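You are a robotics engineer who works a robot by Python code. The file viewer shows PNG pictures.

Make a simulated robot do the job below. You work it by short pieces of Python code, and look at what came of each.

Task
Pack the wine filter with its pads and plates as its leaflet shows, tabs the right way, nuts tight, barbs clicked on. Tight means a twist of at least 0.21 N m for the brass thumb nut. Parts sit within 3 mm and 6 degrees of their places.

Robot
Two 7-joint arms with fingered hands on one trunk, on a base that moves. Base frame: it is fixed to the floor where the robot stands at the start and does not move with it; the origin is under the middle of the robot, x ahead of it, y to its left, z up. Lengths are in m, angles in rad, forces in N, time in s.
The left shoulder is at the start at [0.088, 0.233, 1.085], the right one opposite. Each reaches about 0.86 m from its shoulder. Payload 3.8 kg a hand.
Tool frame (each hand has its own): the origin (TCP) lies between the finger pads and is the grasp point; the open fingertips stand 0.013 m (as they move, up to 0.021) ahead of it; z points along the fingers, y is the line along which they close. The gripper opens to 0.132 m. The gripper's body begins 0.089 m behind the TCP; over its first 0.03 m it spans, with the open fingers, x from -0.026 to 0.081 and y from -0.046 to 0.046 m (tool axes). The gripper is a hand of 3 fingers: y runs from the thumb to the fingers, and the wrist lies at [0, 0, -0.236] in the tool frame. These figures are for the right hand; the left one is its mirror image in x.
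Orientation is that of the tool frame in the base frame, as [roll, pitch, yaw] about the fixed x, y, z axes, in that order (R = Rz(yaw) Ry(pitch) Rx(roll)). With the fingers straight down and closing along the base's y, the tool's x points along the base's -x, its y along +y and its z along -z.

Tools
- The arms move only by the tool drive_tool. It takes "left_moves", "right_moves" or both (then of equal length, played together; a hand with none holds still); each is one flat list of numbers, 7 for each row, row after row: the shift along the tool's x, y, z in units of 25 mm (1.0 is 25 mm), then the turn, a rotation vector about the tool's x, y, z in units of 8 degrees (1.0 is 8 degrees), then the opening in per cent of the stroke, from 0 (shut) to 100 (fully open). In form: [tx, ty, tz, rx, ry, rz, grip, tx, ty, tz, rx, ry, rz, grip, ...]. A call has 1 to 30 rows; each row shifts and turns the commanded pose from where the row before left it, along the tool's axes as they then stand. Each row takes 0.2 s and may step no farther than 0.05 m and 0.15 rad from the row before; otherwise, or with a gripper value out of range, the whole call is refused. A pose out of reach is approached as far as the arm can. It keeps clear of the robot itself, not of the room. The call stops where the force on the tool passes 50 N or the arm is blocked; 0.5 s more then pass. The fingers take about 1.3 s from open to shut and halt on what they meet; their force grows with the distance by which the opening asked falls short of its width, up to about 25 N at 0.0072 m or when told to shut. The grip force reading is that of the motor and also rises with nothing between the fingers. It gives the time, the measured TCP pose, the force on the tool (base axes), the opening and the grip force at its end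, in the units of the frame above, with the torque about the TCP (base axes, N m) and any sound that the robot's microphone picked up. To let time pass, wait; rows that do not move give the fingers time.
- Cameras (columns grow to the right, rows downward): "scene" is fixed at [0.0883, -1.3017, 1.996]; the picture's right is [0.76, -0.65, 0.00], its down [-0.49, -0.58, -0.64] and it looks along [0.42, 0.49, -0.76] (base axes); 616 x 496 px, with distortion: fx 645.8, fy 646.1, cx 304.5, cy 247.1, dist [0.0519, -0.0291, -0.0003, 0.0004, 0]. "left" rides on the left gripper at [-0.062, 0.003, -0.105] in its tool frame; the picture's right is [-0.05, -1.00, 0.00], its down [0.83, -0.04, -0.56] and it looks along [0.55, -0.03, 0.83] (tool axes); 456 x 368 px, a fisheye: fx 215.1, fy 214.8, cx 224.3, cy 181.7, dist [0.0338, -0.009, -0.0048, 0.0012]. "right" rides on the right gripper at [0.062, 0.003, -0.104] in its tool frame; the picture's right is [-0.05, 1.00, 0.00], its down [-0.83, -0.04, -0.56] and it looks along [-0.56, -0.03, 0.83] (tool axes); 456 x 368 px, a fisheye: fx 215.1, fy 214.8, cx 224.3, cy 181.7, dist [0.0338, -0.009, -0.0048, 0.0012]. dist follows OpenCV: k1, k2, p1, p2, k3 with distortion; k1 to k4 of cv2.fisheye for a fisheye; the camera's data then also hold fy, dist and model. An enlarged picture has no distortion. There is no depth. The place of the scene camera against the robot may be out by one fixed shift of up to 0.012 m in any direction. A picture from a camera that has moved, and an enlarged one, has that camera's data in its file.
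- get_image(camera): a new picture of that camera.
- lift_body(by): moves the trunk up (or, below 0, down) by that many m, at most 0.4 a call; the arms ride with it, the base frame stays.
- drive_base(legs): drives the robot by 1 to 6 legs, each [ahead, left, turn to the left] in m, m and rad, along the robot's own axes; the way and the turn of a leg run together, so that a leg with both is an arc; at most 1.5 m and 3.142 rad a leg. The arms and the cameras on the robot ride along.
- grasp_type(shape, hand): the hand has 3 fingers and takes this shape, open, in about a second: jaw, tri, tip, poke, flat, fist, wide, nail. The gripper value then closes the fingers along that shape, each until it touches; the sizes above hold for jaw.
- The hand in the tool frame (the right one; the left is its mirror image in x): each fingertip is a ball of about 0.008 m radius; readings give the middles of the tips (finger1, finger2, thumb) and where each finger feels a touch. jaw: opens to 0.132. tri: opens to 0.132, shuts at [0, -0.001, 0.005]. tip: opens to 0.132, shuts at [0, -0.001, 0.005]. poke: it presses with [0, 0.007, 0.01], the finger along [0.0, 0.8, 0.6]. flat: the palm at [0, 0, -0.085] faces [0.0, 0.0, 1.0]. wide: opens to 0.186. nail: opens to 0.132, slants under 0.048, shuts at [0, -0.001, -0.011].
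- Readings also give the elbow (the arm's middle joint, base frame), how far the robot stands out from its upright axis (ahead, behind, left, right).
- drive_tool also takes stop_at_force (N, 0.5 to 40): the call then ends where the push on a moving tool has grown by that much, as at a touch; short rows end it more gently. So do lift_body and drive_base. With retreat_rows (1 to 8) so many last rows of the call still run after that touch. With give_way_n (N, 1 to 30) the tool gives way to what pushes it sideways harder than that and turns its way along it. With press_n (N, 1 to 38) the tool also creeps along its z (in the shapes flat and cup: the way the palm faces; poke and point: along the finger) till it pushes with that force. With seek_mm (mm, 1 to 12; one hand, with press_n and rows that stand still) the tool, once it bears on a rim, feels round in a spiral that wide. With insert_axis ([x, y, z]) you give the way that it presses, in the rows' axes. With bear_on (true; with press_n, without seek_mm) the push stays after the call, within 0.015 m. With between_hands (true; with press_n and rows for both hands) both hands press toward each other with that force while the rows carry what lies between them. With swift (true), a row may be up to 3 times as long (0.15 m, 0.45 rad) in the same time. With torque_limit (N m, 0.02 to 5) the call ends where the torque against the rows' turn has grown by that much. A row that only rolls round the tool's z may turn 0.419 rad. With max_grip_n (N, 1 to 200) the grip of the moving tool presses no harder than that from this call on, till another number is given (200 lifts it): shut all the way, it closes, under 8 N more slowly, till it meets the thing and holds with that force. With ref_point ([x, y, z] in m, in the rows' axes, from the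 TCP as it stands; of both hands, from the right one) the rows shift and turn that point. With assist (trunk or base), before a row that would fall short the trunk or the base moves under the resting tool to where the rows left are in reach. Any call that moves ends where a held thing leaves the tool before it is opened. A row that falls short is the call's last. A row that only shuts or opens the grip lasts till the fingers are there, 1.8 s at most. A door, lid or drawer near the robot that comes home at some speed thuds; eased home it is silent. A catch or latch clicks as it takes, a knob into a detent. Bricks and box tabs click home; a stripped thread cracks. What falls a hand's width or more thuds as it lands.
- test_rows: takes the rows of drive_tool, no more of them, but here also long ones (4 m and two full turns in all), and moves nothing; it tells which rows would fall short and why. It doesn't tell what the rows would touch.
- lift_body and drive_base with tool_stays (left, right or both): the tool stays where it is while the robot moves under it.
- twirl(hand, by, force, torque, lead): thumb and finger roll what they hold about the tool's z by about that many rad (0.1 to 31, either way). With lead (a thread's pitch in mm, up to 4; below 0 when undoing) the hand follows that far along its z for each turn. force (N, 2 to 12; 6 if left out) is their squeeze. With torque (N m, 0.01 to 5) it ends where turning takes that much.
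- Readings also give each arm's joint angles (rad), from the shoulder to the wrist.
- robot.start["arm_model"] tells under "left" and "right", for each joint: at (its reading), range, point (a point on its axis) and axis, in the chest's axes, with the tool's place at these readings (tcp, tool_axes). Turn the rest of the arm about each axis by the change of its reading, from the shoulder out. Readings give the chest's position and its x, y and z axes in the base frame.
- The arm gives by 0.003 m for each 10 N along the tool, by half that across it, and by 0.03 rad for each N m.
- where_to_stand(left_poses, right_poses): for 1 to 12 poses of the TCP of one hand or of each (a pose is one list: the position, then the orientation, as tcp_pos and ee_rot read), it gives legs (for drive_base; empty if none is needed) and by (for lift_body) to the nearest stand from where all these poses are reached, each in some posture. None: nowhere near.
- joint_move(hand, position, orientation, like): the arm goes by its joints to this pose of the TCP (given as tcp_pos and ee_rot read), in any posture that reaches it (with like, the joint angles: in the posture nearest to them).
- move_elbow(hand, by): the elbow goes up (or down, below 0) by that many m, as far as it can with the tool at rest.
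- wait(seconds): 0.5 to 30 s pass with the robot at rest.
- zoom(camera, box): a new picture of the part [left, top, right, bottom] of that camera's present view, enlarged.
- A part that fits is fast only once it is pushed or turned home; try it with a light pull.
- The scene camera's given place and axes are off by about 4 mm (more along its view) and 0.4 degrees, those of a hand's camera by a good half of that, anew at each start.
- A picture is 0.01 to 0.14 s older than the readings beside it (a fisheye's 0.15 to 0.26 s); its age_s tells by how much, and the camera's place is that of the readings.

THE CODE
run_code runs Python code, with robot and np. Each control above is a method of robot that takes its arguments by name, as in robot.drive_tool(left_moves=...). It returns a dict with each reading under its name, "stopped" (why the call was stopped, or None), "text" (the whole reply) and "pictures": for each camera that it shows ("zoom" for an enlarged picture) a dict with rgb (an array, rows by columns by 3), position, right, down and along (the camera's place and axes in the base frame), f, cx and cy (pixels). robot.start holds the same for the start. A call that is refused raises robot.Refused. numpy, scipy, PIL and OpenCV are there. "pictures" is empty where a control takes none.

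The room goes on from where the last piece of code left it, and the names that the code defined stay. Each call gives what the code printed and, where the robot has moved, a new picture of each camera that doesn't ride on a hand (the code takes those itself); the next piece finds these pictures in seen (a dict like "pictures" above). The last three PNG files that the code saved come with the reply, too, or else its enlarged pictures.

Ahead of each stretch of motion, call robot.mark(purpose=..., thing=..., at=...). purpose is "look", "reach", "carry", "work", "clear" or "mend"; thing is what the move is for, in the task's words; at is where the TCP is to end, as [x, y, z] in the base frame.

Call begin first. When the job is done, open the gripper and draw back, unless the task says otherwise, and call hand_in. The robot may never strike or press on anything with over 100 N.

Request:
begin()

```text
The code runs in /workdir/runs/start0.
clock: 0.0
left_tcp_pos: [0.4389, -0.0035, 1.0198]
left_ee_rot: [-3.141, -0.001, 3.141]
left_contact_force: [-0.4, -0.7, -0.7]
left_moment: [0.0, 0.04, 0.02]
left_finger_gap: 0.132
left_grasp_force: 0.0
left_shape: jaw
left_fingertips: [[-0.0116, 0.074, 0.0042], [0.0122, 0.074, 0.0048], [-0.0005, -0.0757, 0.0043]]
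left_joint angles: [2.182, 0.71, -1.044, 1.684, -1.307, 1.862, -0.044]
left_elbow: [0.3958, 0.2784, 1.1628]
right_tcp_pos: [0.3454, -0.5002, 0.9719]
right_ee_rot: [-3.141, 0.0, -3.14]
right_contact_force: [0.1, -0.3, -0.7]
right_moment: [0.0, 0.01, -0.03]
right_finger_gap: 0.1319
right_grasp_force: 0.0
right_shape: jaw
right_fingertips: [[0.0123, 0.0739, 0.0044], [-0.0119, 0.0732, 0.0059], [-0.0006, -0.0749, 0.0038]]
right_joint angles: [-0.002, 1.566, 0.934, 1.894, 1.723, -2.011, -1.218]
right_elbow: [0.0846, -0.5649, 1.0773]
trunk travel left (down, up): [-0.375, 0.107]
robot x, y, heading: [0.0029, -0.0027, 0.005]
stands out: [0.527, 0.28, 0.341, 0.625]
chest position: [0.0396, 0.0005, 1.0751]
chest axes: [[0.8929, 0.0, -0.4503], [0.0, 1.0, 0.0], [0.4503, 0.0, 0.8929]]
at 0 s; pictures: scene
```

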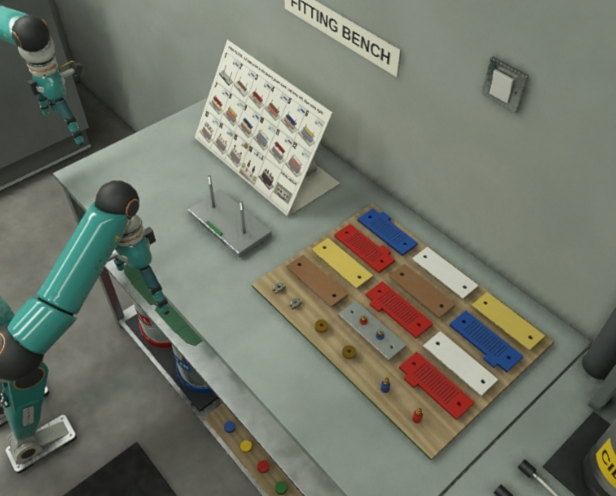

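```python
import PIL.Image as I
def save(p,name):
    I.fromarray(np.asarray(p['rgb']).astype('uint8')).save(name)
print(robot.start.keys())
print({k:v for k,v in robot.start['pictures']['scene'].items() if k!='rgb'})
r=robot.zoom(camera='scene',box=[185,30,345,220]); save(r['pictures']['zoom'],'z1.png')
print({k:v for k,v in r['pictures']['zoom'].items() if k!='rgb'}, r['pictures']['zoom']['rgb'].shape)
r=robot.zoom(camera='scene',box=[245,195,560,465]); save(r['pictures']['zoom'],'z2.png')
r=robot.zoom(camera='scene',box=[175,160,285,265]); save(r['pictures']['zoom'],'z3.png')
```

```text
dict_keys(['stopped', 'text', 'clock', 'left_tcp_pos', 'left_ee_rot', 'left_contact_force', 'left_moment', 'left_finger_gap', 'left_grasp_force', 'left_shape', 'left_fingertips', 'left_joint angles', 'left_elbow', 'right_tcp_pos', 'right_ee_rot', 'right_contact_force', 'right_moment', 'right_finger_gap', 'right_grasp_force', 'right_shape', 'right_fingertips', 'right_joint angles', 'right_elbow', 'trunk travel left (down, up)', 'robot x, y, heading', 'stands out', 'chest position', 'chest axes', 'pictures', 'arm_model'])
{'position': array([ 0.0883, -1.3017,  1.996 ]), 'right': array([ 0.7639, -0.6453,  0.    ]), 'down': array([-0.4932, -0.5838, -0.6449]), 'along': array([ 0.4162,  0.4927, -0.7642]), 'f': 645.8, 'cx': 304.5, 'cy': 247.1, 'fy': 646.1, 'dist': array([ 0.0519, -0.0291, -0.0003,  0.0004,  0.    ]), 'model': 'radial', 'age_s': 0.023}
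{'position': array([ 0.0883, -1.3017,  1.996 ]), 'right': array([ 0.7639, -0.6453,  0.    ]), 'down': array([-0.4932, -0.5838, -0.6449]), 'along': array([ 0.4162,  0.4927, -0.7642]), 'f': 1712.6, 'cx': 412.3, 'cy': 572.0, 'age_s': 0.023} (500, 616, 3)
at 0 s; pictures: z1.png, z2.png, z3.png
```

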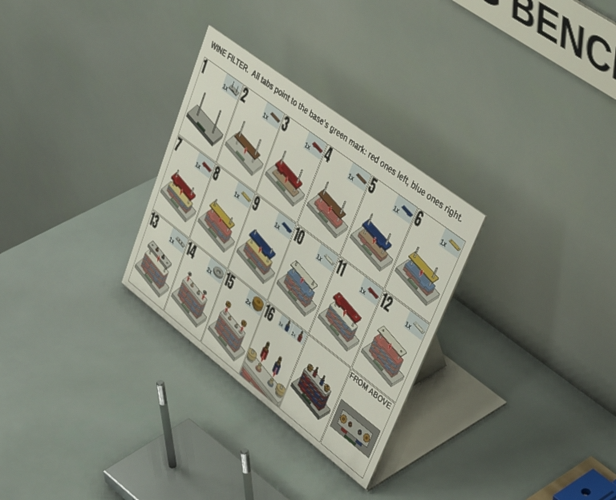

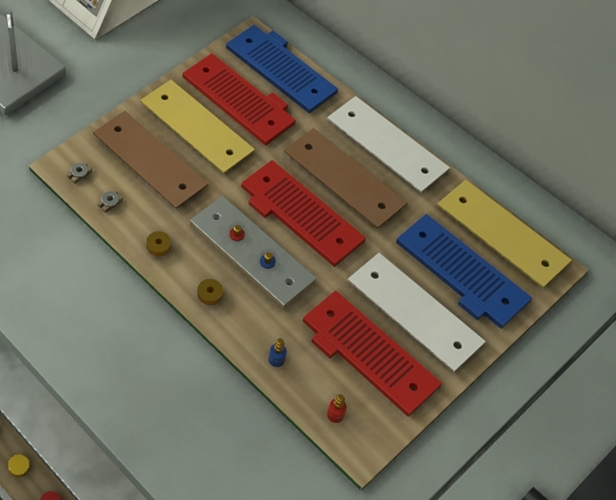

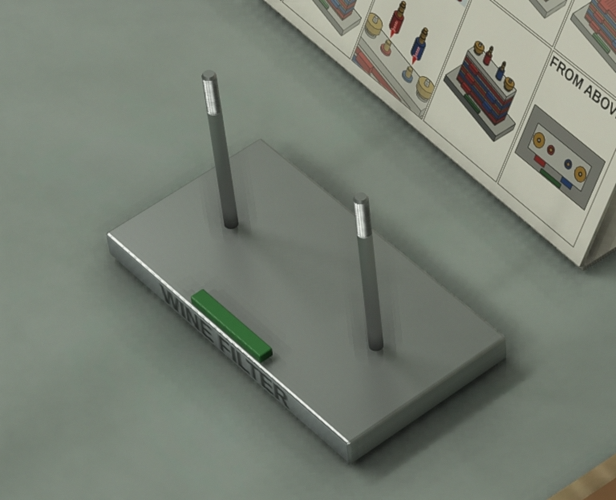

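```python
def Z(box,name,cam='scene'):
    r=robot.zoom(camera=cam,box=box); p=r['pictures']['zoom']; save(p,name); return p
a=Z([205,45,280,120],'z1.png')
b=Z([255,75,335,160],'z2.png')
c=Z([192,90,262,175],'z3.png')
```

```text
at 0 s; pictures: z1.png, z2.png, z3.png
```

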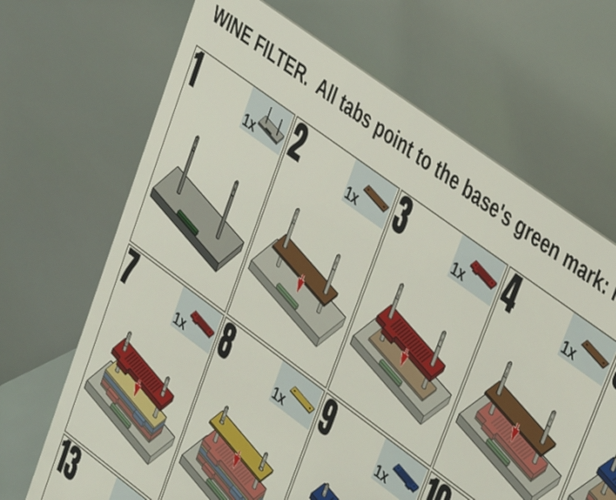

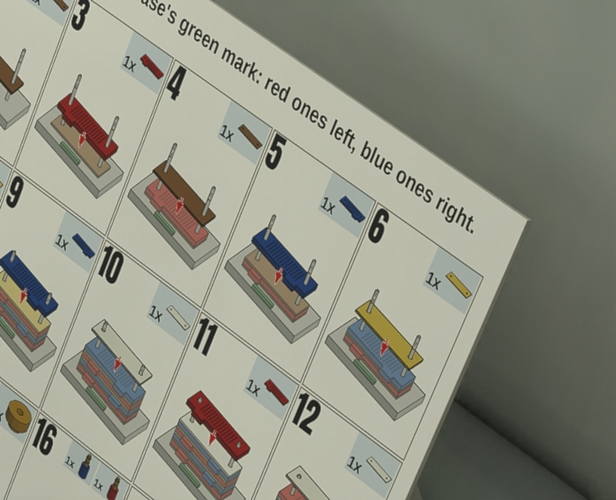

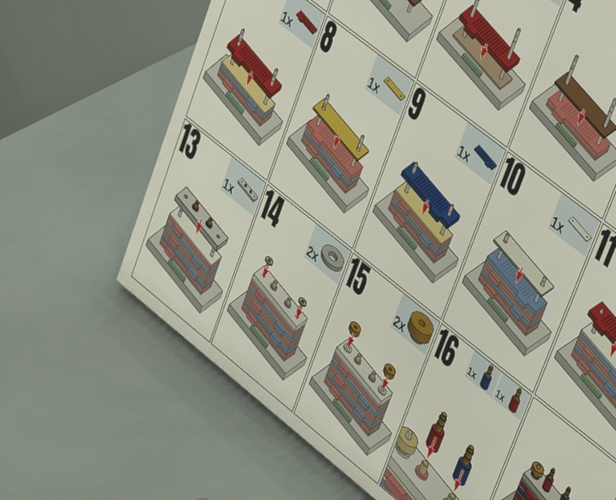

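```python
a=Z([235,150,300,215],'z1.png')
b=Z([262,272,312,317],'z2.png')
c=Z([330,295,412,368],'z3.png')
```

```text
at 0 s; pictures: z1.png, z2.png, z3.png
```

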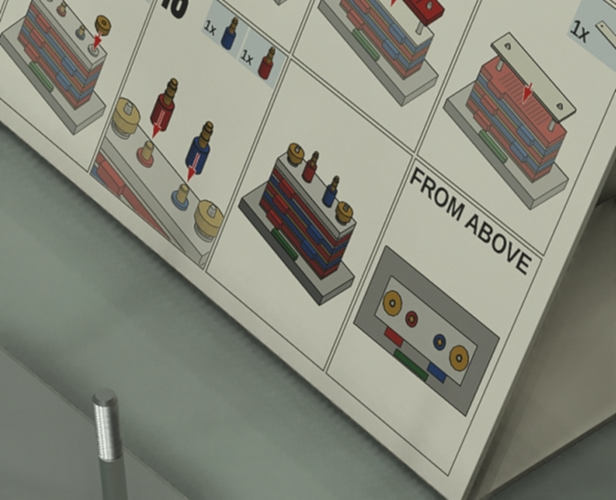

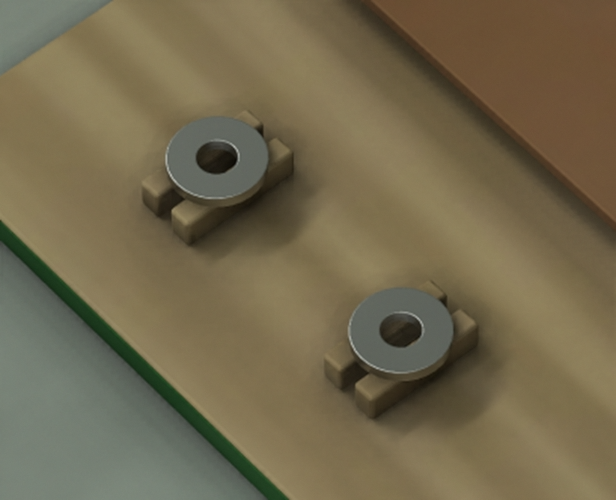

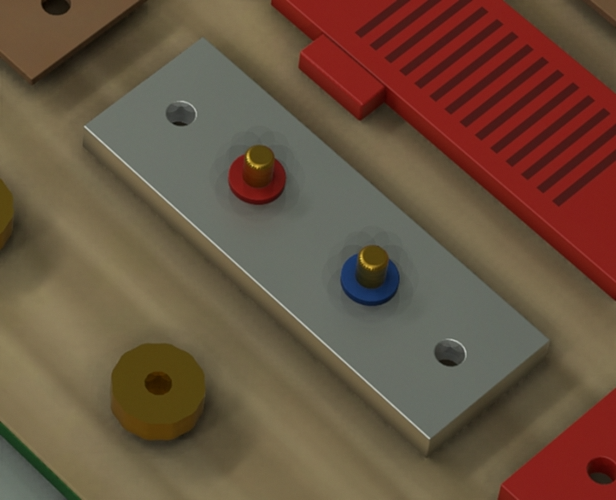

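```python
a=Z([305,310,365,368],'z1.png')
b=Z([372,368,432,430],'z2.png')
c=Z([320,195,430,290],'z3.png')
```

```text
at 0 s; pictures: z1.png, z2.png, z3.png
```

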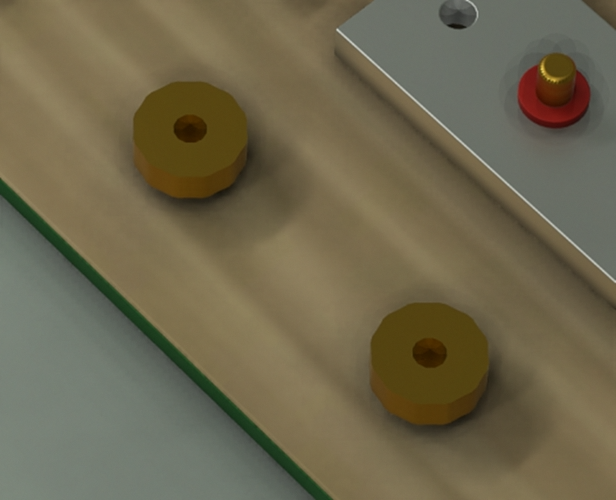

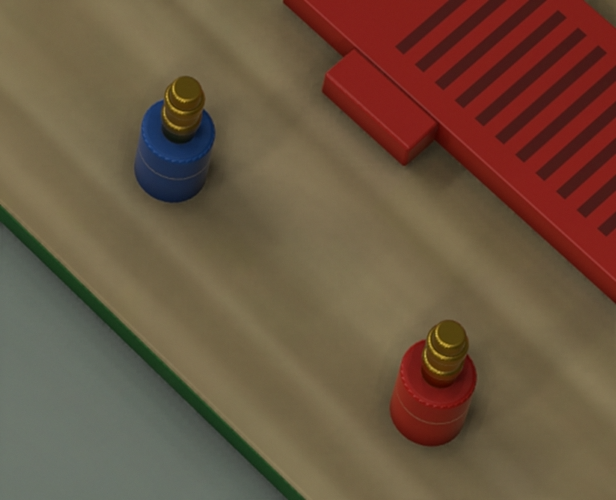

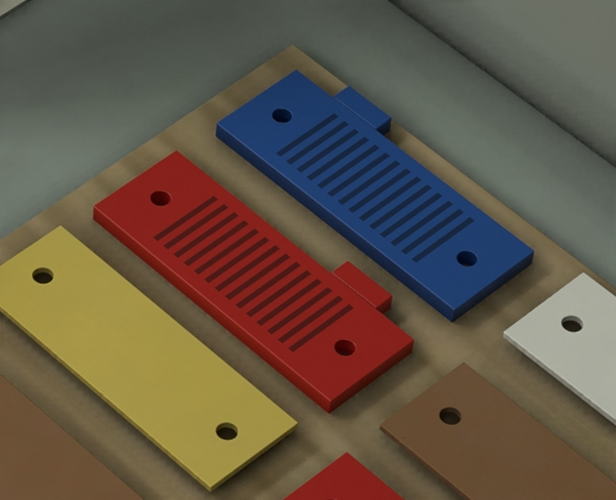

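```python
r=robot.get_image(camera='left'); pl=r['pictures']['left']; save(pl,'l.png')
r=robot.get_image(camera='right'); pr=r['pictures']['right']; save(pr,'r.png')
for p in (pl,pr): print({k:v for k,v in p.items() if k!='rgb'})
print(robot.start['arm_model'])
print(r['text'])
```

```text
{'position': array([5.0070e-01, 2.0000e-04, 1.1245e+00]), 'right': array([ 5.410e-02, -9.986e-01,  8.000e-04]), 'down': array([-0.8298, -0.0445,  0.5562]), 'along': array([-0.5554, -0.0307, -0.831 ]), 'f': 215.1, 'cx': 224.3, 'cy': 181.7, 'fy': 214.8, 'dist': array([ 0.0338, -0.009 , -0.0048,  0.0012]), 'model': 'fisheye', 'age_s': 0.236}
{'position': array([ 0.2831, -0.4957,  1.0751]), 'right': array([ 5.010e-02,  9.987e-01, -4.000e-04]), 'down': array([ 0.8301, -0.0414,  0.5561]), 'along': array([ 0.5553, -0.0282, -0.8312]), 'f': 215.1, 'cx': 224.3, 'cy': 181.7, 'fy': 214.8, 'dist': array([ 0.0338, -0.009 , -0.0048,  0.0012]), 'model': 'fisheye', 'age_s': 0.174}
{'left': {'at': [2.18166, 0.70983, -1.04406, 1.68477, -1.3069, 1.86174, -0.04398], 'range': [[-1.15192, 2.96706], [-0.40143, 2.56563], [-2.56563, 2.56563], [0.03491, 2.51327], [-2.86234, 2.86234], [-2.00713, 2.00713], [-3.00197, 3.00197]], 'point': [[0.02, 0.1739, 0.0], [0.0367, 0.2334, 0.0307], [0.1094, 0.2552, 0.0907], [0.2787, 0.2783, 0.241], [0.2921, 0.1906, 0.2866], [0.2735, -0.0031, 0.3422], [0.2983, -0.0031, 0.2931]], 'axis': [[0.0, -0.9553, -0.2955], [-0.5736, -0.2421, 0.7826], [-0.7513, -0.2252, -0.6203], [0.6599, -0.2652, -0.703], [0.0917, 0.9571, -0.2751], [0.892, 0.0439, 0.4498], [-0.4503, 0.0, 0.8929]], 'slides': [False, False, False, False, False, False, False], 'tcp': [0.3799, -0.0031, 0.1312], 'tool_axes': [[-0.8929, 0.0001, -0.4503], [0.0001, 1.0, 0.0], [0.4503, 0.0, -0.8929]]}, 'right': {'at': [-0.00192, 1.56573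, 0.93305, 1.89368, 1.72334, -2.00992, -1.21876], 'range': [[-1.15192, 2.96706], [-0.40143, 2.56563], [-2.56563, 2.56563], [0.03491, 2.51327], [-2.86234, 2.86234], [-2.00713, 2.00713], [-3.00197, 3.00197]], 'point': [[0.02, -0.1739, 0.0], [0.02, -0.2429, 0.0], [0.0199, -0.3396, -0.0005], [0.0374, -0.5654, 0.0221], [0.0969, -0.5637, 0.1021], [0.2115, -0.5003, 0.2564], [0.2363, -0.5004, 0.2073]], 'axis': [[0.0, -0.9553, 0.2955], [-1.0, 0.0005, 0.0018], [-0.0006, -1.0, -0.005], [-0.8024, -0.0026, 0.5968], [0.5662, 0.3131, 0.7625], [0.3086, -0.9383, 0.1562], [0.451, -0.0002, -0.8925]], 'slides': [False, False, False, False, False, False, False], 'tcp': [0.3181, -0.5004, 0.0455], 'tool_axes': [[-0.8925, -0.0011, -0.451], [-0.0009, 1.0, -0.0007], [0.451, -0.0002, -0.8925]]}}
taken
at 0 s; pictures: l.png, r.png
```

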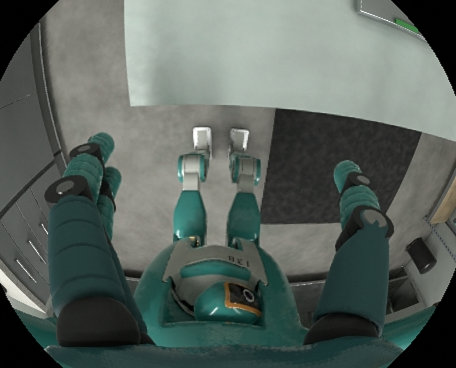

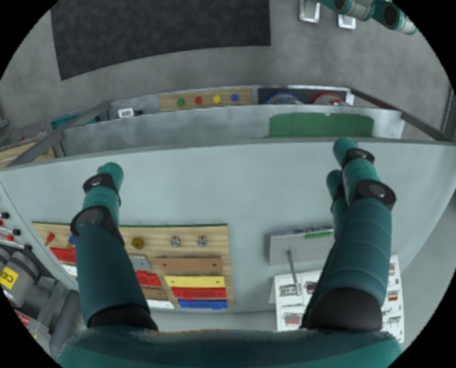

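```python
import cv2
def ray(p,u,v):
    if p.get('model')=='fisheye':
        K=np.array([[p['f'],0,p['cx']],[0,p['fy'],p['cy']],[0,0,1.]])
        x,y=cv2.fisheye.undistortPoints(np.array([[[u,v]]],float),K,np.array(p['dist'],float))[0,0]
    elif p.get('model')=='radial':
        K=np.array([[p['f'],0,p['cx']],[0,p['fy'],p['cy']],[0,0,1.]])
        x,y=cv2.undistortPoints(np.array([[[u,v]]],float),K,np.array(p['dist'],float))[0,0]
    else:
        x=(u-p['cx'])/p['f']; y=(v-p['cy'])/p.get('fy',p['f'])
    d=x*np.array(p['right'])+y*np.array(p['down'])+np.array(p['along'])
    return np.array(p['position'],float), d/np.linalg.norm(d)
def onz(p,u,v,z):
    o,d=ray(p,u,v); return o+d*(z-o[2])/d[2]
def proj(p,X):
    X=np.asarray(X,float)-np.array(p['position'])
    M=np.array([p['right'],p['down'],p['along']]).T
    c=np.linalg.solve(M,X)
    if p.get('model')=='fisheye':
        K=np.array([[p['f'],0,p['cx']],[0,p['fy'],p['cy']],[0,0,1.]])
        return cv2.fisheye.distortPoints(np.array([[c[:2]/c[2]]]),K,np.array(p['dist'],float))[0,0]
    if p.get('model')=='radial':
        K=np.array([[p['f'],0,p['cx']],[0,p['fy'],p['cy']],[0,0,1.]])
        return cv2.projectPoints(c[None],np.zeros(3),np.zeros(3),K,np.array(p['dist'],float))[0][0,0]
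    return np.array([p['cx']+p['f']*c[0]/c[2],p['cy']+p.get('fy',p['f'])*c[1]/c[2]])
def tri(*rays):
    A=np.zeros((3,3));b=np.zeros(3)
    for o,d in rays:
        M=np.eye(3)-np.outer(d,d);A+=M;b+=M@o
    X=np.linalg.solve(A,b)
    return X,[np.linalg.norm((np.eye(3)-np.outer(d,d))@(X-o)) for o,d in rays]
ra=Z([255,215,345,300],'z1.png','right')
rb=Z([120,215,240,315],'z2.png','right')
for p in (ra,rb): print({k:v for k,v in p.items() if k!='rgb'},p['rgb'].shape)
sb=Z([180,165,280,260],'z3.png')
```

```text
{'position': array([ 0.2831, -0.4957,  1.0751]), 'right': array([ 5.010e-02,  9.987e-01, -4.000e-04]), 'down': array([ 0.8301, -0.0414,  0.5561]), 'along': array([ 0.5553, -0.0282, -0.8312]), 'f': 825.2, 'cx': -119.3, 'cy': -119.3, 'age_s': 0.174} (456, 456, 3)
{'position': array([ 0.2831, -0.4957,  1.0751]), 'right': array([ 5.010e-02,  9.987e-01, -4.000e-04]), 'down': array([ 0.8301, -0.0414,  0.5561]), 'along': array([ 0.5553, -0.0282, -0.8312]), 'f': 665.0, 'cx': 400.6, 'cy': -80.7, 'age_s': 0.174} (456, 456, 3)
at 0 s; pictures: z1.png, z2.png, z3.png
```

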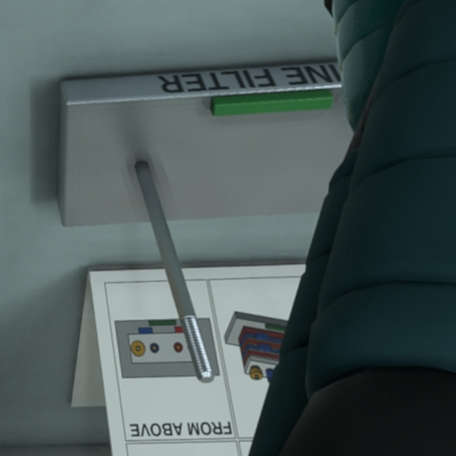

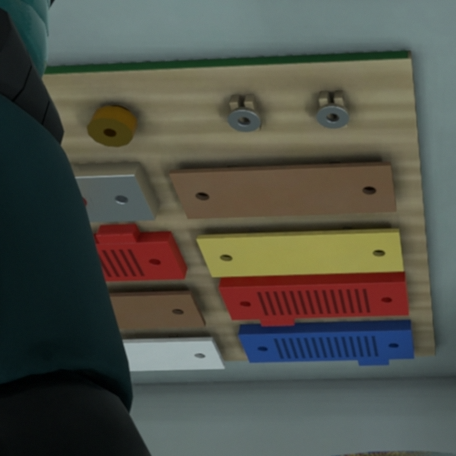

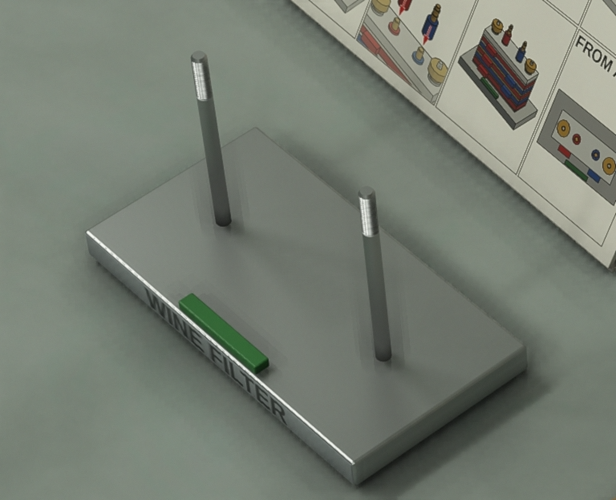

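```python
np.set_printoptions(precision=4,suppress=True,linewidth=160)
print('rod top',tri(ray(sb,366,192),ray(ra,206,377)))
print('rod bot',tri(ray(sb,383,357),ray(ra,141,166)))
print('corner',tri(ray(sb,354,463),ray(ra,67,103)))
sA=Z([262,195,432,335],'z1.png')
sB=Z([325,235,495,385],'z2.png')
sC=Z([385,280,560,440],'z3.png')
```

```text
rod top (array([ 0.6675, -0.378 ,  0.8933]), [np.float64(0.005744811277857921), np.float64(0.005744811277858247)])
rod bot (array([ 0.6684, -0.3777,  0.7822]), [np.float64(0.006980170883587541), np.float64(0.006980170883587541)])
corner (array([ 0.6212, -0.4195,  0.7774]), [np.float64(0.006196422311339081), np.float64(0.006196422311339006)])
at 0 s; pictures: z1.png, z2.png, z3.png
```

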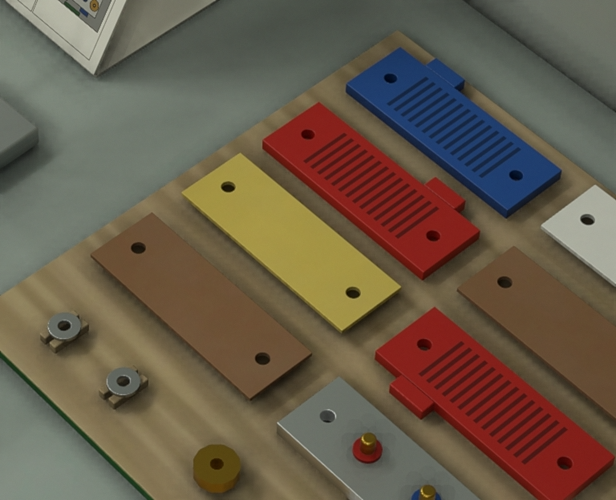

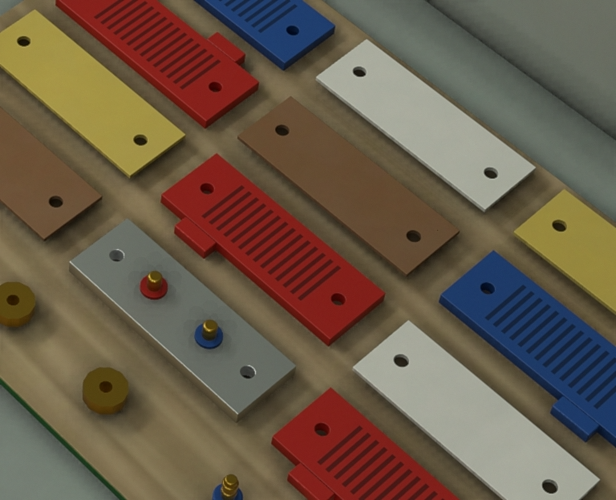

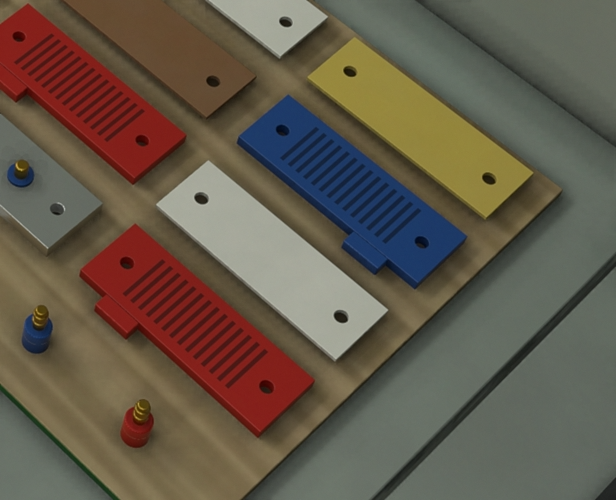

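```python
pairs={'brownA_l':((138,247),(369,190)),'brownA_r':((262,358),(202,196)),'yelA_l':((228,187),(379,253)),'yelA_r':((353,292),(226,258)),
'redA_l':((307,134),(386,299)),'redA_r':((433,236),(245,303)),'bluA_l':((390,78),(394,345)),'bluA_r':((516,175),(262,348)),
'w1':((63,326),(333,117)),'w2':((123,381),(244,120)),'n1':((217,464),(109,132)),'top_l':((328,416),(121,199)),'redB_l':((424,344),(154,261)),'brB_l':((505,282),(178,311)),'whB_l':((587,219),(200,355))}
for k,(a,b) in pairs.items():
    X,e=tri(ray(sA,*a),ray(rb,*b)); print(k,X,round(e[0],4))
sc=robot.start['pictures']['scene']
for h in ('left','right'):
    print(h,proj(sc,robot.start[h+'_tcp_pos']))
hl=Z([45,100,105,160],'z1.png')
hr=Z([130,270,195,335],'z2.png')
```

```text
brownA_l [ 0.712  -0.544   0.7784] 0.0058
brownA_r [ 0.715  -0.6674  0.7774] 0.0053
yelA_l [ 0.7933 -0.5429  0.7791] 0.0064
yelA_r [ 0.797  -0.6659  0.7781] 0.0057
redA_l [ 0.8682 -0.5418  0.7779] 0.0059
redA_r [ 0.8725 -0.6647  0.776 ] 0.0057
bluA_l [ 0.9504 -0.54    0.7779] 0.0065
bluA_r [ 0.9542 -0.6633  0.7768] 0.0056
w1 [ 0.6334 -0.562   0.7759] 0.006
w2 [ 0.6355 -0.622   0.7749] 0.0053
n1 [ 0.6374 -0.7125  0.7801] 0.0047
top_l [ 0.717  -0.7286  0.7768] 0.005
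redB_l [ 0.804  -0.7267  0.7757] 0.0049
brB_l [ 0.8806 -0.725   0.7775] 0.0055
whB_l [ 0.9617 -0.7232  0.7783] 0.0055
left [ 62.2808 118.988 ]
right [142.7417 280.2905]
at 0 s; pictures: z1.png, z2.png
```

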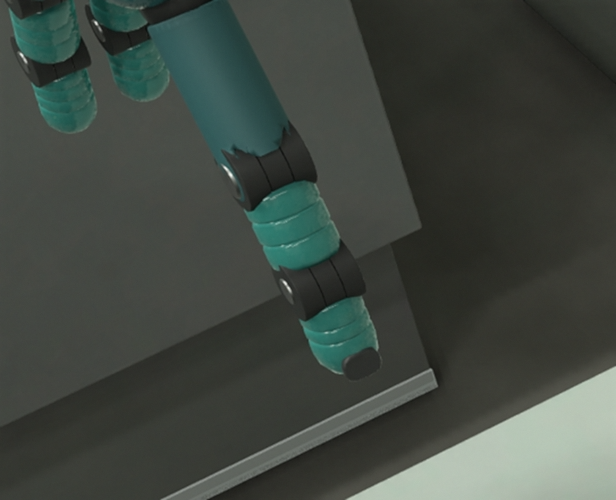

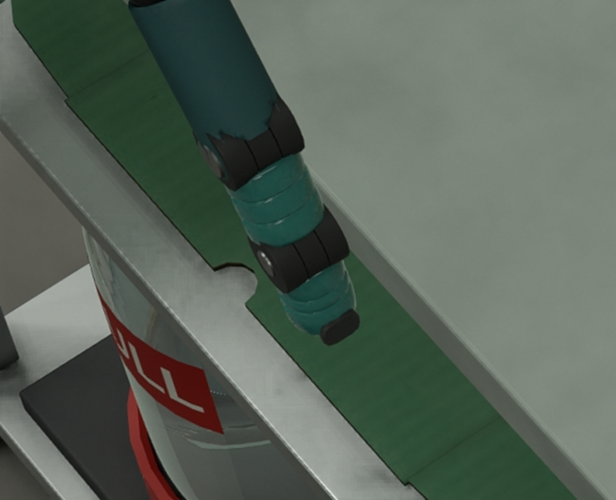

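```python
from scipy.spatial.transform import Rotation as Rot
def RM(rpy): return Rot.from_euler('xyz',rpy).as_matrix()
def mark_img(p,pts,name,rad=None,scale=1):
    im=np.ascontiguousarray(np.asarray(p['rgb']).astype('uint8')).copy()
    if scale!=1: im=cv2.resize(im,None,fx=scale,fy=scale,interpolation=cv2.INTER_CUBIC)
    for X in pts:
        u,v=(proj(p,X)+0.5)*scale-0.5
        c=(int(round(u*16)),int(round(v*16)))
        cv2.circle(im,c,24,(255,0,255),-1,cv2.LINE_AA,4)
        if rad:
            dist=np.dot(np.array(X)-p['position'],p['along'])
            cv2.circle(im,c,int(16*scale*p['f']*rad/dist),(255,255,0),1,cv2.LINE_AA,4)
    I.fromarray(im).save(name)
s0=robot.start
for h,p,n in (('left',hl,'z1.png'),('right',hr,'z2.png')):
    R=RM(s0[h+'_ee_rot']); pts=[np.array(s0[h+'_tcp_pos'])+R@np.array(t) for t in s0[h+'_fingertips']]
    print([proj(p,X) for X in pts],p['f'])
    mark_img(p,pts,n,0.008)
```

```text
[array([126.5443,  30.4399]), array([50.9759, 65.0926]), array([335.6043, 304.1237])] 5419.8
[array([-27.1554, -56.3375]), array([ 55.3425, -96.9304]), array([317.0529, 268.4158])] 4979.5
at 0 s; pictures: z1.png, z2.png
```

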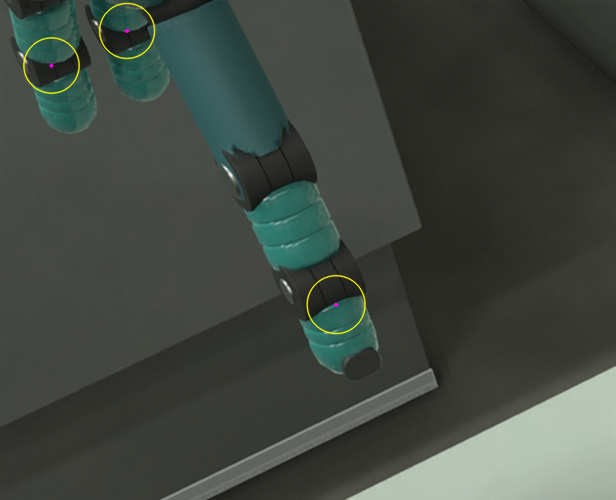

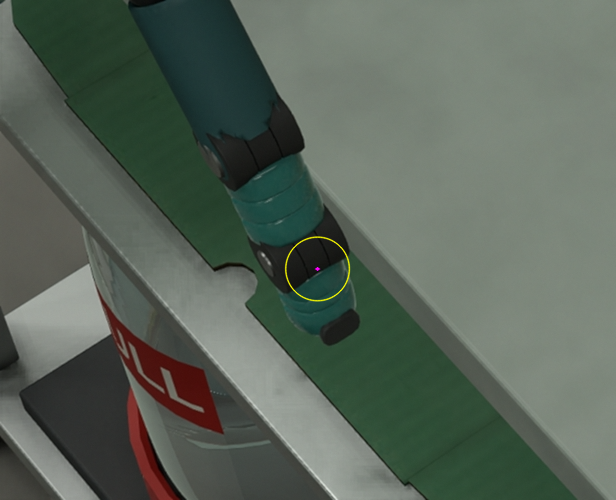

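```python
from scipy.optimize import least_squares
def shifted(p,dp):
    q=dict(p); q['position']=np.array(p['position'])+dp; return q
tipobs=[]
for h,p,obs in (('left',hl,[(140,72),(68,103),(344,342)]),('right',hr,[None,None,(321,303)])):
    R=RM(s0[h+'_ee_rot'])
    for t,o in zip(s0[h+'_fingertips'],obs):
        if o: tipobs.append((p,np.array(s0[h+'_tcp_pos'])+R@np.array(t),o))
def res(dp):
    r=[]
    for p,X,o in tipobs:
        O,d=ray(shifted(p,dp),*o); r+=list((np.eye(3)-np.outer(d,d))@(X-O))
    for k,(a,b) in pairs.items():
        X,e=tri(ray(shifted(sA,dp),*a),ray(rb,*b)); r.append(e[0]*0.5)
    return np.r_[r,dp*0.1]
so=least_squares(res,np.zeros(3)+1e-4); DS=so.x; print(DS,np.abs(so.fun).max())
for k,(a,b) in pairs.items():
    X,e=tri(ray(shifted(sA,DS),*a),ray(rb,*b)); print(k,X,round(e[0],4))
print('rod top',tri(ray(shifted(sb,DS),366,192),ray(ra,206,377)))
print('rod bot',tri(ray(shifted(sb,DS),383,357),ray(ra,141,166)))
for uv in ((54,173),(345,496),(200,345),(590,342),(434,459),(251,283),(371,203),(553,341),(289,215),(195,137),(339,183)):
    print(uv,onz(shifted(sc,DS),*uv,0.765))
print(onz(shifted(sc,DS),227,40,0.98))
```

```text
[0.0014 0.0024 0.0122] 0.0014654666790455907
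brownA_l [ 0.714  -0.541   0.7817] 0.0009
brownA_r [ 0.7166 -0.6644  0.7809] 0.0007
yelA_l [ 0.7963 -0.5398  0.7817] 0.0015
yelA_r [ 0.7995 -0.6631  0.7811] 0.0009
redA_l [ 0.872  -0.5386  0.7801] 0.0009
redA_r [ 0.8758 -0.6619  0.7786] 0.0008
bluA_l [ 0.9551 -0.5367  0.7799] 0.0015
bluA_r [ 0.9582 -0.6606  0.7791] 0.0007
w1 [ 0.6343 -0.5591  0.7803] 0.0013
w2 [ 0.6363 -0.6189  0.7793] 0.0007
n1 [ 0.6383 -0.7092  0.7842] 0.0004
top_l [ 0.7186 -0.7256  0.7802] 0.0005
redB_l [ 0.8064 -0.7239  0.7787] 0.0002
brB_l [ 0.8837 -0.7224  0.7801] 0.0007
whB_l [ 0.9656 -0.7207  0.7807] 0.0006
rod top (array([ 0.6727, -0.3727,  0.8943]), [np.float64(0.0007877714979948021), np.float64(0.0007877714979951809)])
rod bot (array([ 0.6719, -0.3734,  0.7839]), [np.float64(0.0019391561935577226), np.float64(0.0019391561935577638)])
(54, 173) [0.4103 0.1542 0.765 ]
(345, 496) [ 0.4279 -1.0175  0.765 ]
(200, 345) [ 0.4046 -0.5655  0.765 ]
(590, 342) [ 1.0732 -1.1177  0.765 ]
(434, 459) [ 0.6098 -1.0773  0.765 ]
(251, 283) [ 0.5956 -0.501   0.765 ]
(371, 203) [ 1.0018 -0.4947  0.765 ]
(553, 341) [ 1.013  -1.0641  0.765 ]
(289, 215) [ 0.8069 -0.3872  0.765 ]
(195, 137) [0.7939 0.032  0.765 ]
(339, 183) [ 0.9878 -0.383   0.765 ]
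[0.9771 0.0916 0.98  ]
at 0 s; pictures: none, as the robot has not moved
```

```python
H={'brownA':(sA,(138,247),(262,358)),'yelA':(sA,(228,187),(353,292)),'redA':(sA,(307,134),(433,236)),'bluA':(sA,(390,78),(516,175)),
'top':(sB,(116,255),(248,372)),'redB':(sB,(207,188),(338,299)),'brownB':(sB,(282,130),(413,236)),'whB':(sB,(359,71),(490,173)),
'redC':(sC,(126,263),(266,387)),'whC':(sC,(201,198),(341,316)),'bluC':(sC,(282,130),(421,242)),'yelC':(sC,(350,71),(489,178))}
P0={}
for k,(p,a,b) in H.items():
    A=onz(shifted(p,DS),*a,0.780);B=onz(shifted(p,DS),*b,0.780)
    P0[k]=((A+B)/2,np.arctan2((A-B)[1],(A-B)[0]))
    print(k,(A+B)/2,round(np.linalg.norm(A-B),4),round(P0[k][1],4))
sbs=shifted(sb,DS)
print(onz(sbs,198,57,0.894),onz(sbs,366,192,0.894),onz(sbs,223,222,0.784),onz(sbs,383,357,0.784))
print([onz(sbs,*uv,0.784) for uv in ((87,233),(354,463),(526,344),(255,127))])
pi=np.pi
poses=[[*P0['yelC'][0],pi,0,pi/2],[*P0['bluA'][0],pi,0,-pi/2],[*P0['redA'][0],pi,0,-pi/2],[*P0['redC'][0],pi,0,pi/2],[0.672,-0.31,0.93,pi,0,pi/2],[0.672,-0.31,0.8,pi,0,pi/2],[0.635,-0.56,0.78,pi,0,pi],[0.645,-0.98,0.78,pi,0,pi],[0.97,-0.97,0.87,pi,0,pi/2]]
r=robot.where_to_stand(right_poses=[[float(x) for x in p] for p in poses]); print(r['text'])
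```

```text
brownA [ 0.7153 -0.6027  0.78  ] 0.1237 1.5898
yelA [ 0.7977 -0.6018  0.78  ] 0.1231 1.5967
redA [ 0.8728 -0.6014  0.78  ] 0.124 1.5933
bluA [ 0.9554 -0.6001  0.78  ] 0.1234 1.5957
top [ 0.7193 -0.7876  0.78  ] 0.1243 1.5949
redB [ 0.8067 -0.7868  0.78  ] 0.1235 1.5905
brownB [ 0.8842 -0.7846  0.78  ] 0.1234 1.5912
whB [ 0.9666 -0.7829  0.78  ] 0.1238 1.5871
redC [ 0.7275 -0.9724  0.78  ] 0.1237 1.594
whC [ 0.8057 -0.9704  0.78  ] 0.1237 1.5952
bluC [ 0.8928 -0.9693  0.78  ] 0.1233 1.5921
yelC [ 0.971  -0.9674  0.78  ] 0.1236 1.5936
[ 0.665 -0.251  0.894] [ 0.6726 -0.3735  0.894 ] [ 0.6636 -0.253   0.784 ] [ 0.6707 -0.3758  0.784 ]
[array([ 0.6079, -0.2158,  0.784 ]), array([ 0.6209, -0.42  ,  0.784 ]), array([ 0.7282, -0.4135,  0.784 ]), array([ 0.7145, -0.2086,  0.784 ])]
legs: None
by: None
at 0 s; pictures: scene
```

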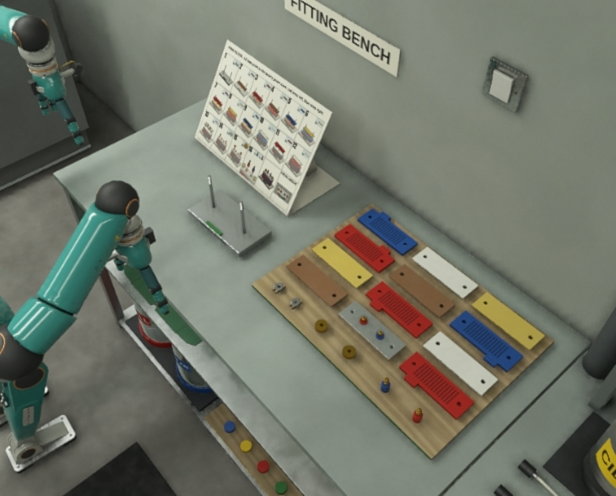

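```python
def W(ps,hand='right'):
    r=robot.where_to_stand(**{hand+'_poses':[[float(x) for x in p] for p in ps]}); return r.get('legs'),r.get('by')
rods=[[0.668,-0.313,0.93,pi,0,pi/2],[0.668,-0.313,0.80,pi,0,pi/2]]
print('rods',W(rods))
for k in P0:
    yaw=-pi/2 if k in('redA','bluA') else pi/2
    p=[*P0[k][0],pi,0,yaw]
    print(k,W([p]),W([p]+rods))
```

```text
rods ([[0.075, 0.0, 0.0], [0.0, 0.0, 0.262]], 0.0)
brownA ([[0.075, -0.15, 0.0], [0.0, 0.0, 0.524]], -0.1) ([[0.075, -0.15, 0.0], [0.0, 0.0, 0.524]], 0.0)
yelA (None, None) (None, None)
redA (None, None) (None, None)
bluA (None, None) (None, None)
top (None, None) (None, None)
redB (None, None) (None, None)
brownB (None, None) (None, None)
whB (None, None) (None, None)
redC (None, None) (None, None)
whC (None, None) (None, None)
bluC (None, None) (None, None)
yelC (None, None) (None, None)
at 0 s; pictures: scene
```

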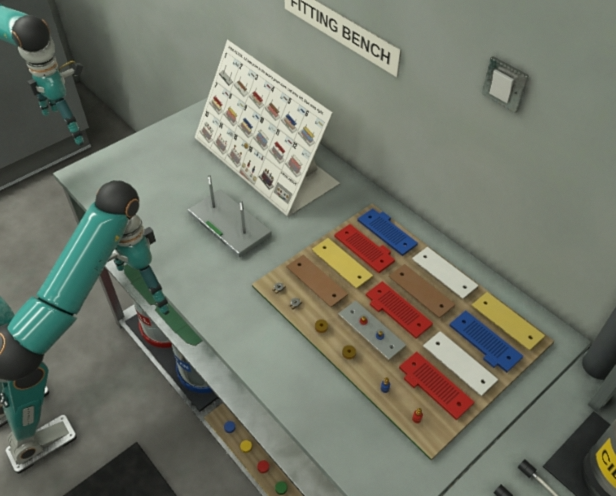

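```python
def Rt(yaw,lean=0.0,leandir=0.0):
    # tool pointing down with given yaw, then leaned so the fingers point toward azimuth leandir
    R=RM([pi,0,yaw]); ax=np.array([np.sin(leandir),-np.cos(leandir),0])
    return Rot.from_rotvec(ax*lean).as_matrix()@R
def rpy(R): return list(Rot.from_matrix(R).as_euler('xyz'))
for x in (0.72,0.76,0.8,0.88,0.97):
    for yaw in (pi/2,pi,-pi/2):
        print(x,round(yaw,2),[W([[x,-0.6,0.78]+rpy(Rt(yaw,l))]) for l in (0,0.4,0.8)])
z=Z([0,250,250,496],'z1.png')
z=Z([170,50,285,270],'z2.png','left')
```

```text
0.72 1.57 [([[0.075, -0.15, 0.0], [0.0, 0.0, 0.524]], -0.1), ([[0.075, -0.15, 0.0], [0.0, 0.0, 0.262]], 0.0), ([[0.075, -0.075, 0.0]], -0.1)]
0.72 3.14 [([[0.075, -0.15, 0.0], [0.0, 0.0, 0.524]], -0.1), ([[0.075, -0.15, 0.0], [0.0, 0.0, 0.262]], 0.0), ([[0.075, -0.075, 0.0]], -0.1)]
0.72 -1.57 [([[0.075, -0.15, 0.0], [0.0, 0.0, 0.524]], -0.1), ([[0.075, -0.15, 0.0], [0.0, 0.0, 0.262]], 0.0), ([[0.075, -0.075, 0.0]], -0.1)]
0.76 1.57 [([[0.075, -0.15, 0.0], [0.0, 0.0, 0.524]], -0.1), ([[0.075, -0.15, 0.0], [0.0, 0.0, 0.524]], -0.1), ([[0.075, -0.15, 0.0]], -0.1)]
0.76 3.14 [([[0.075, -0.15, 0.0], [0.0, 0.0, 0.524]], -0.1), ([[0.075, -0.15, 0.0], [0.0, 0.0, 0.524]], -0.1), ([[0.075, -0.15, 0.0]], -0.1)]
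0.76 -1.57 [([[0.075, -0.15, 0.0], [0.0, 0.0, 0.524]], -0.1), ([[0.075, -0.15, 0.0], [0.0, 0.0, 0.524]], -0.1), ([[0.075, -0.15, 0.0]], -0.1)]
0.8 1.57 [(None, None), ([[0.075, -0.15, 0.0], [0.0, 0.0, 0.524]], -0.1), ([[0.075, -0.15, 0.0], [0.0, 0.0, 0.262]], -0.1)]
0.8 3.14 [(None, None), ([[0.075, -0.15, 0.0], [0.0, 0.0, 0.524]], -0.1), ([[0.075, -0.15, 0.0], [0.0, 0.0, 0.262]], -0.1)]
0.8 -1.57 [(None, None), ([[0.075, -0.15, 0.0], [0.0, 0.0, 0.524]], -0.1), ([[0.075, -0.15, 0.0], [0.0, 0.0, 0.262]], -0.1)]
0.88 1.57 [(None, None), (None, None), ([[0.075, -0.15, 0.0], [0.0, 0.0, 0.524]], -0.1)]
0.88 3.14 [(None, None), (None, None), ([[0.075, -0.15, 0.0], [0.0, 0.0, 0.524]], -0.1)]
0.88 -1.57 [(None, None), (None, None), ([[0.075, -0.15, 0.0], [0.0, 0.0, 0.524]], -0.1)]
0.97 1.57 [(None, None), (None, None), (None, None)]
0.97 3.14 [(None, None), (None, None), (None, None)]
0.97 -1.57 [(None, None), (None, None), (None, None)]
at 0 s; pictures: scene, z1.png, z2.png
```

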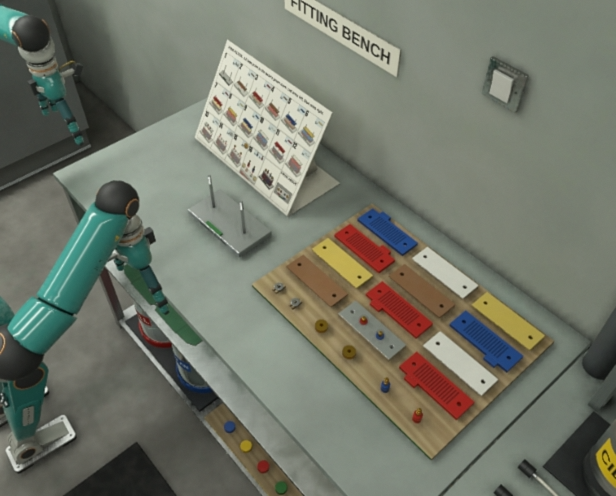

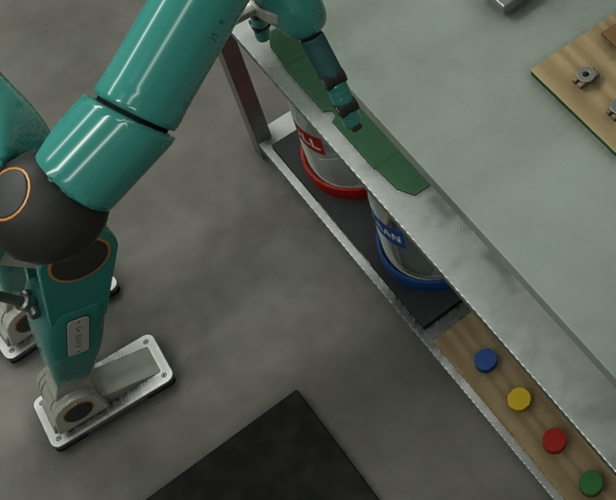

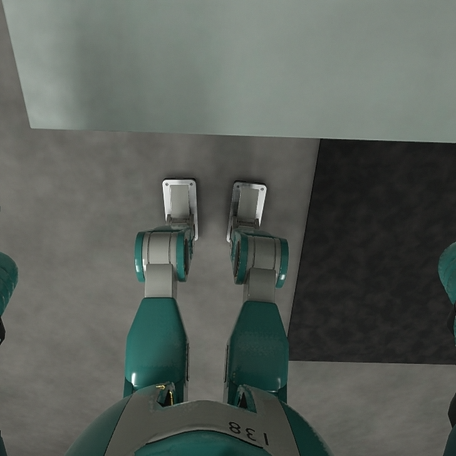

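```python
zl=z
zs=shifted(Z([0,250,250,496],'z1.png'),DS)
print('toe',onz(zs,150,336,0.02),onz(zs,175,374,0.02),onz(zl,250,182,0.02),onz(zl,180,180,0.02))
print('heel',onz(zs,35,402,0.02))
print('knee',tri(ray(zs,80,258),ray(zl,286,258)))
print('table edge',onz(zl,31,128,0.765),onz(zl,450,143,0.765))
for zz in (0.1,0.2,0.3,0.5,0.6): print(zz,onz(zs,262,152,zz),onz(zs,540,495,zz),onz(zs,232,35,zz),onz(zs,590,450,zz))
print('mat',onz(zs,297,391,0.0),onz(zs,378,498,0.0))
AM=s0['arm_model']
def fk(h,q,cp,CA):
    m=AM[h]; R=np.eye(3); t=np.zeros(3); pts=[]
    for i in range(7):
        a=np.array(m['axis'][i]);p=np.array(m['point'][i])
        pts.append(R@p+t)
        Ri=Rot.from_rotvec(a/np.linalg.norm(a)*(q[i]-m['at'][i])).as_matrix()
        t=R@(p-Ri@p)+t; R=R@Ri
    pos=R@np.array(m['tcp'])+t; ax=R@np.array(m['tool_axes']).T
    C=np.array(CA).T
    return cp+C@pos,C@ax,[cp+C@x for x in pts]
for h in ('left','right'):
    p,R,pts=fk(h,s0[h+'_joint angles'],np.array(s0['chest position']),s0['chest axes']); print(p,s0[h+'_tcp_pos']);print(R);print(np.array(pts))
r=robot.test_rows(right_moves=[-16,0,7,0,0,0,100]); print(r['text'])
r=robot.test_rows(right_moves=[-13,8,7,0,0,0,100]); print(r['text'])
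```

```text
toe [ 0.1043 -0.0605  0.02  ] [ 0.1046 -0.1453  0.02  ] [ 0.1104 -0.1069  0.02  ] [0.1054 0.0952 0.02  ]
heel [-0.084  -0.0462  0.02  ]
knee (array([ 0.0881, -0.1542,  0.4236]), [np.float64(0.007921512327830628), np.float64(0.007921512327830631)])
table edge [0.4117 0.1607 0.765 ] [ 0.4189 -0.2092  0.765 ]
0.1 [0.4073 0.0766 0.1   ] [ 0.4164 -0.6941  0.1   ] [0.4943 0.3377 0.1   ] [ 0.5119 -0.6894  0.1   ]
0.2 [0.3906 0.0045 0.2   ] [ 0.3993 -0.7258  0.2   ] [0.4731 0.2519 0.2   ] [ 0.4898 -0.7214  0.2   ]
0.3 [ 0.374  -0.0676  0.3   ] [ 0.3822 -0.7576  0.3   ] [0.4519 0.1661 0.3   ] [ 0.4677 -0.7534  0.3   ]
0.5 [ 0.3407 -0.2118  0.5   ] [ 0.3479 -0.821   0.5   ] [ 0.4095 -0.0055  0.5   ] [ 0.4234 -0.8173  0.5   ]
0.6 [ 0.3241 -0.284   0.6   ] [ 0.3308 -0.8527  0.6   ] [ 0.3883 -0.0913  0.6   ] [ 0.4013 -0.8492  0.6   ]
mat [ 0.2389 -0.2842  0.    ] [ 0.2449 -0.5089  0.    ]
[ 0.4381 -0.0025  1.0214] [0.4389, -0.0035, 1.0198]
[[-1.     -0.0007  0.0003]
 [-0.0007  1.     -0.0001]
 [-0.0003 -0.0001 -1.    ]]
[[ 0.0575  0.1744  1.0661]
 [ 0.0862  0.2339  1.086 ]
 [ 0.1781  0.2557  1.1069]
 [ 0.3969  0.2788  1.1649]
 [ 0.4295  0.1912  1.1996]
 [ 0.4381 -0.0025  1.2577]
 [ 0.4381 -0.0025  1.2027]]
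[ 0.344  -0.5     0.9728] [0.3454, -0.5002, 0.9719]
[[-1.     -0.0006  0.0008]
 [-0.0006  1.     -0.0013]
 [-0.0008 -0.0013 -1.    ]]
[[ 0.0575 -0.1734  1.0661]
 [ 0.0575 -0.2424  1.0661]
 [ 0.0572 -0.3391  1.0657]
 [ 0.083  -0.5649  1.0781]
 [ 0.1721 -0.5631  1.1228]
 [ 0.3438 -0.4996  1.2091]
 [ 0.3438 -0.4998  1.1541]]
right hand would fall short: row 1 (row 1: joint 1, 2 at its end (1 is at the shoulder); short by 0.166 m and 0.0 rad; no clear posture reaches the last pose from here; it does with the base 0.2 m ahead and 0.0 to the left; with assist the robot looks for a place from which the rows are in reach)
right fingertips at the last pose, as now bent (base frame): [[0.734, -0.426, 0.792], [0.758, -0.426, 0.792], [0.746, -0.575, 0.793]]
right hand would fall short: row 1 (row 1: joint 1, 2 at its end (1 is at the shoulder); short by 0.106 m and 0.0 rad; another posture of the arm reaches the last pose; with assist the robot looks for a place from which the rows are in reach)
right fingertips at the last pose, as now bent (base frame): [[0.658, -0.226, 0.792], [0.682, -0.226, 0.792], [0.671, -0.375, 0.793]]
at 0 s; pictures: scene, z1.png
```

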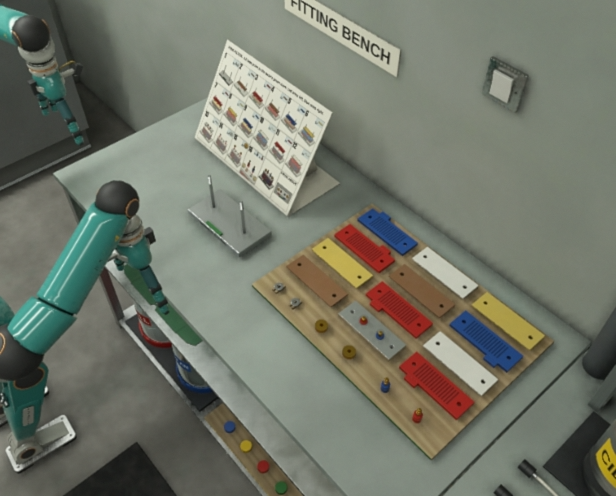

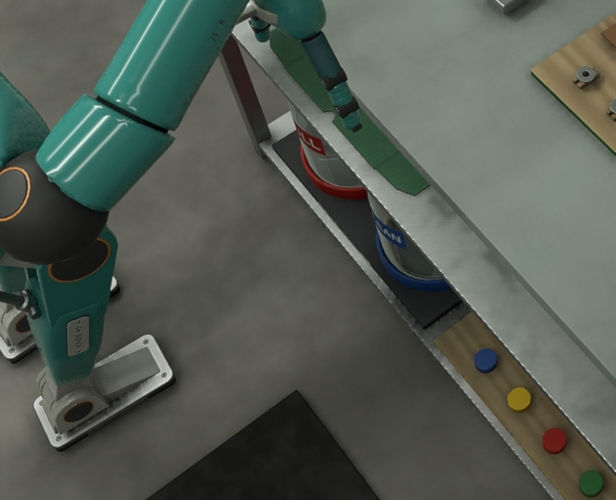

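```python
zr=Z([150,60,420,170],'z1.png','right')
zr2=Z([0,70,160,200],'z2.png','right')
zs2=shifted(Z([90,240,210,380],'z3.png'),DS)
```

```text
at 0 s; pictures: z1.png, z2.png, z3.png
```

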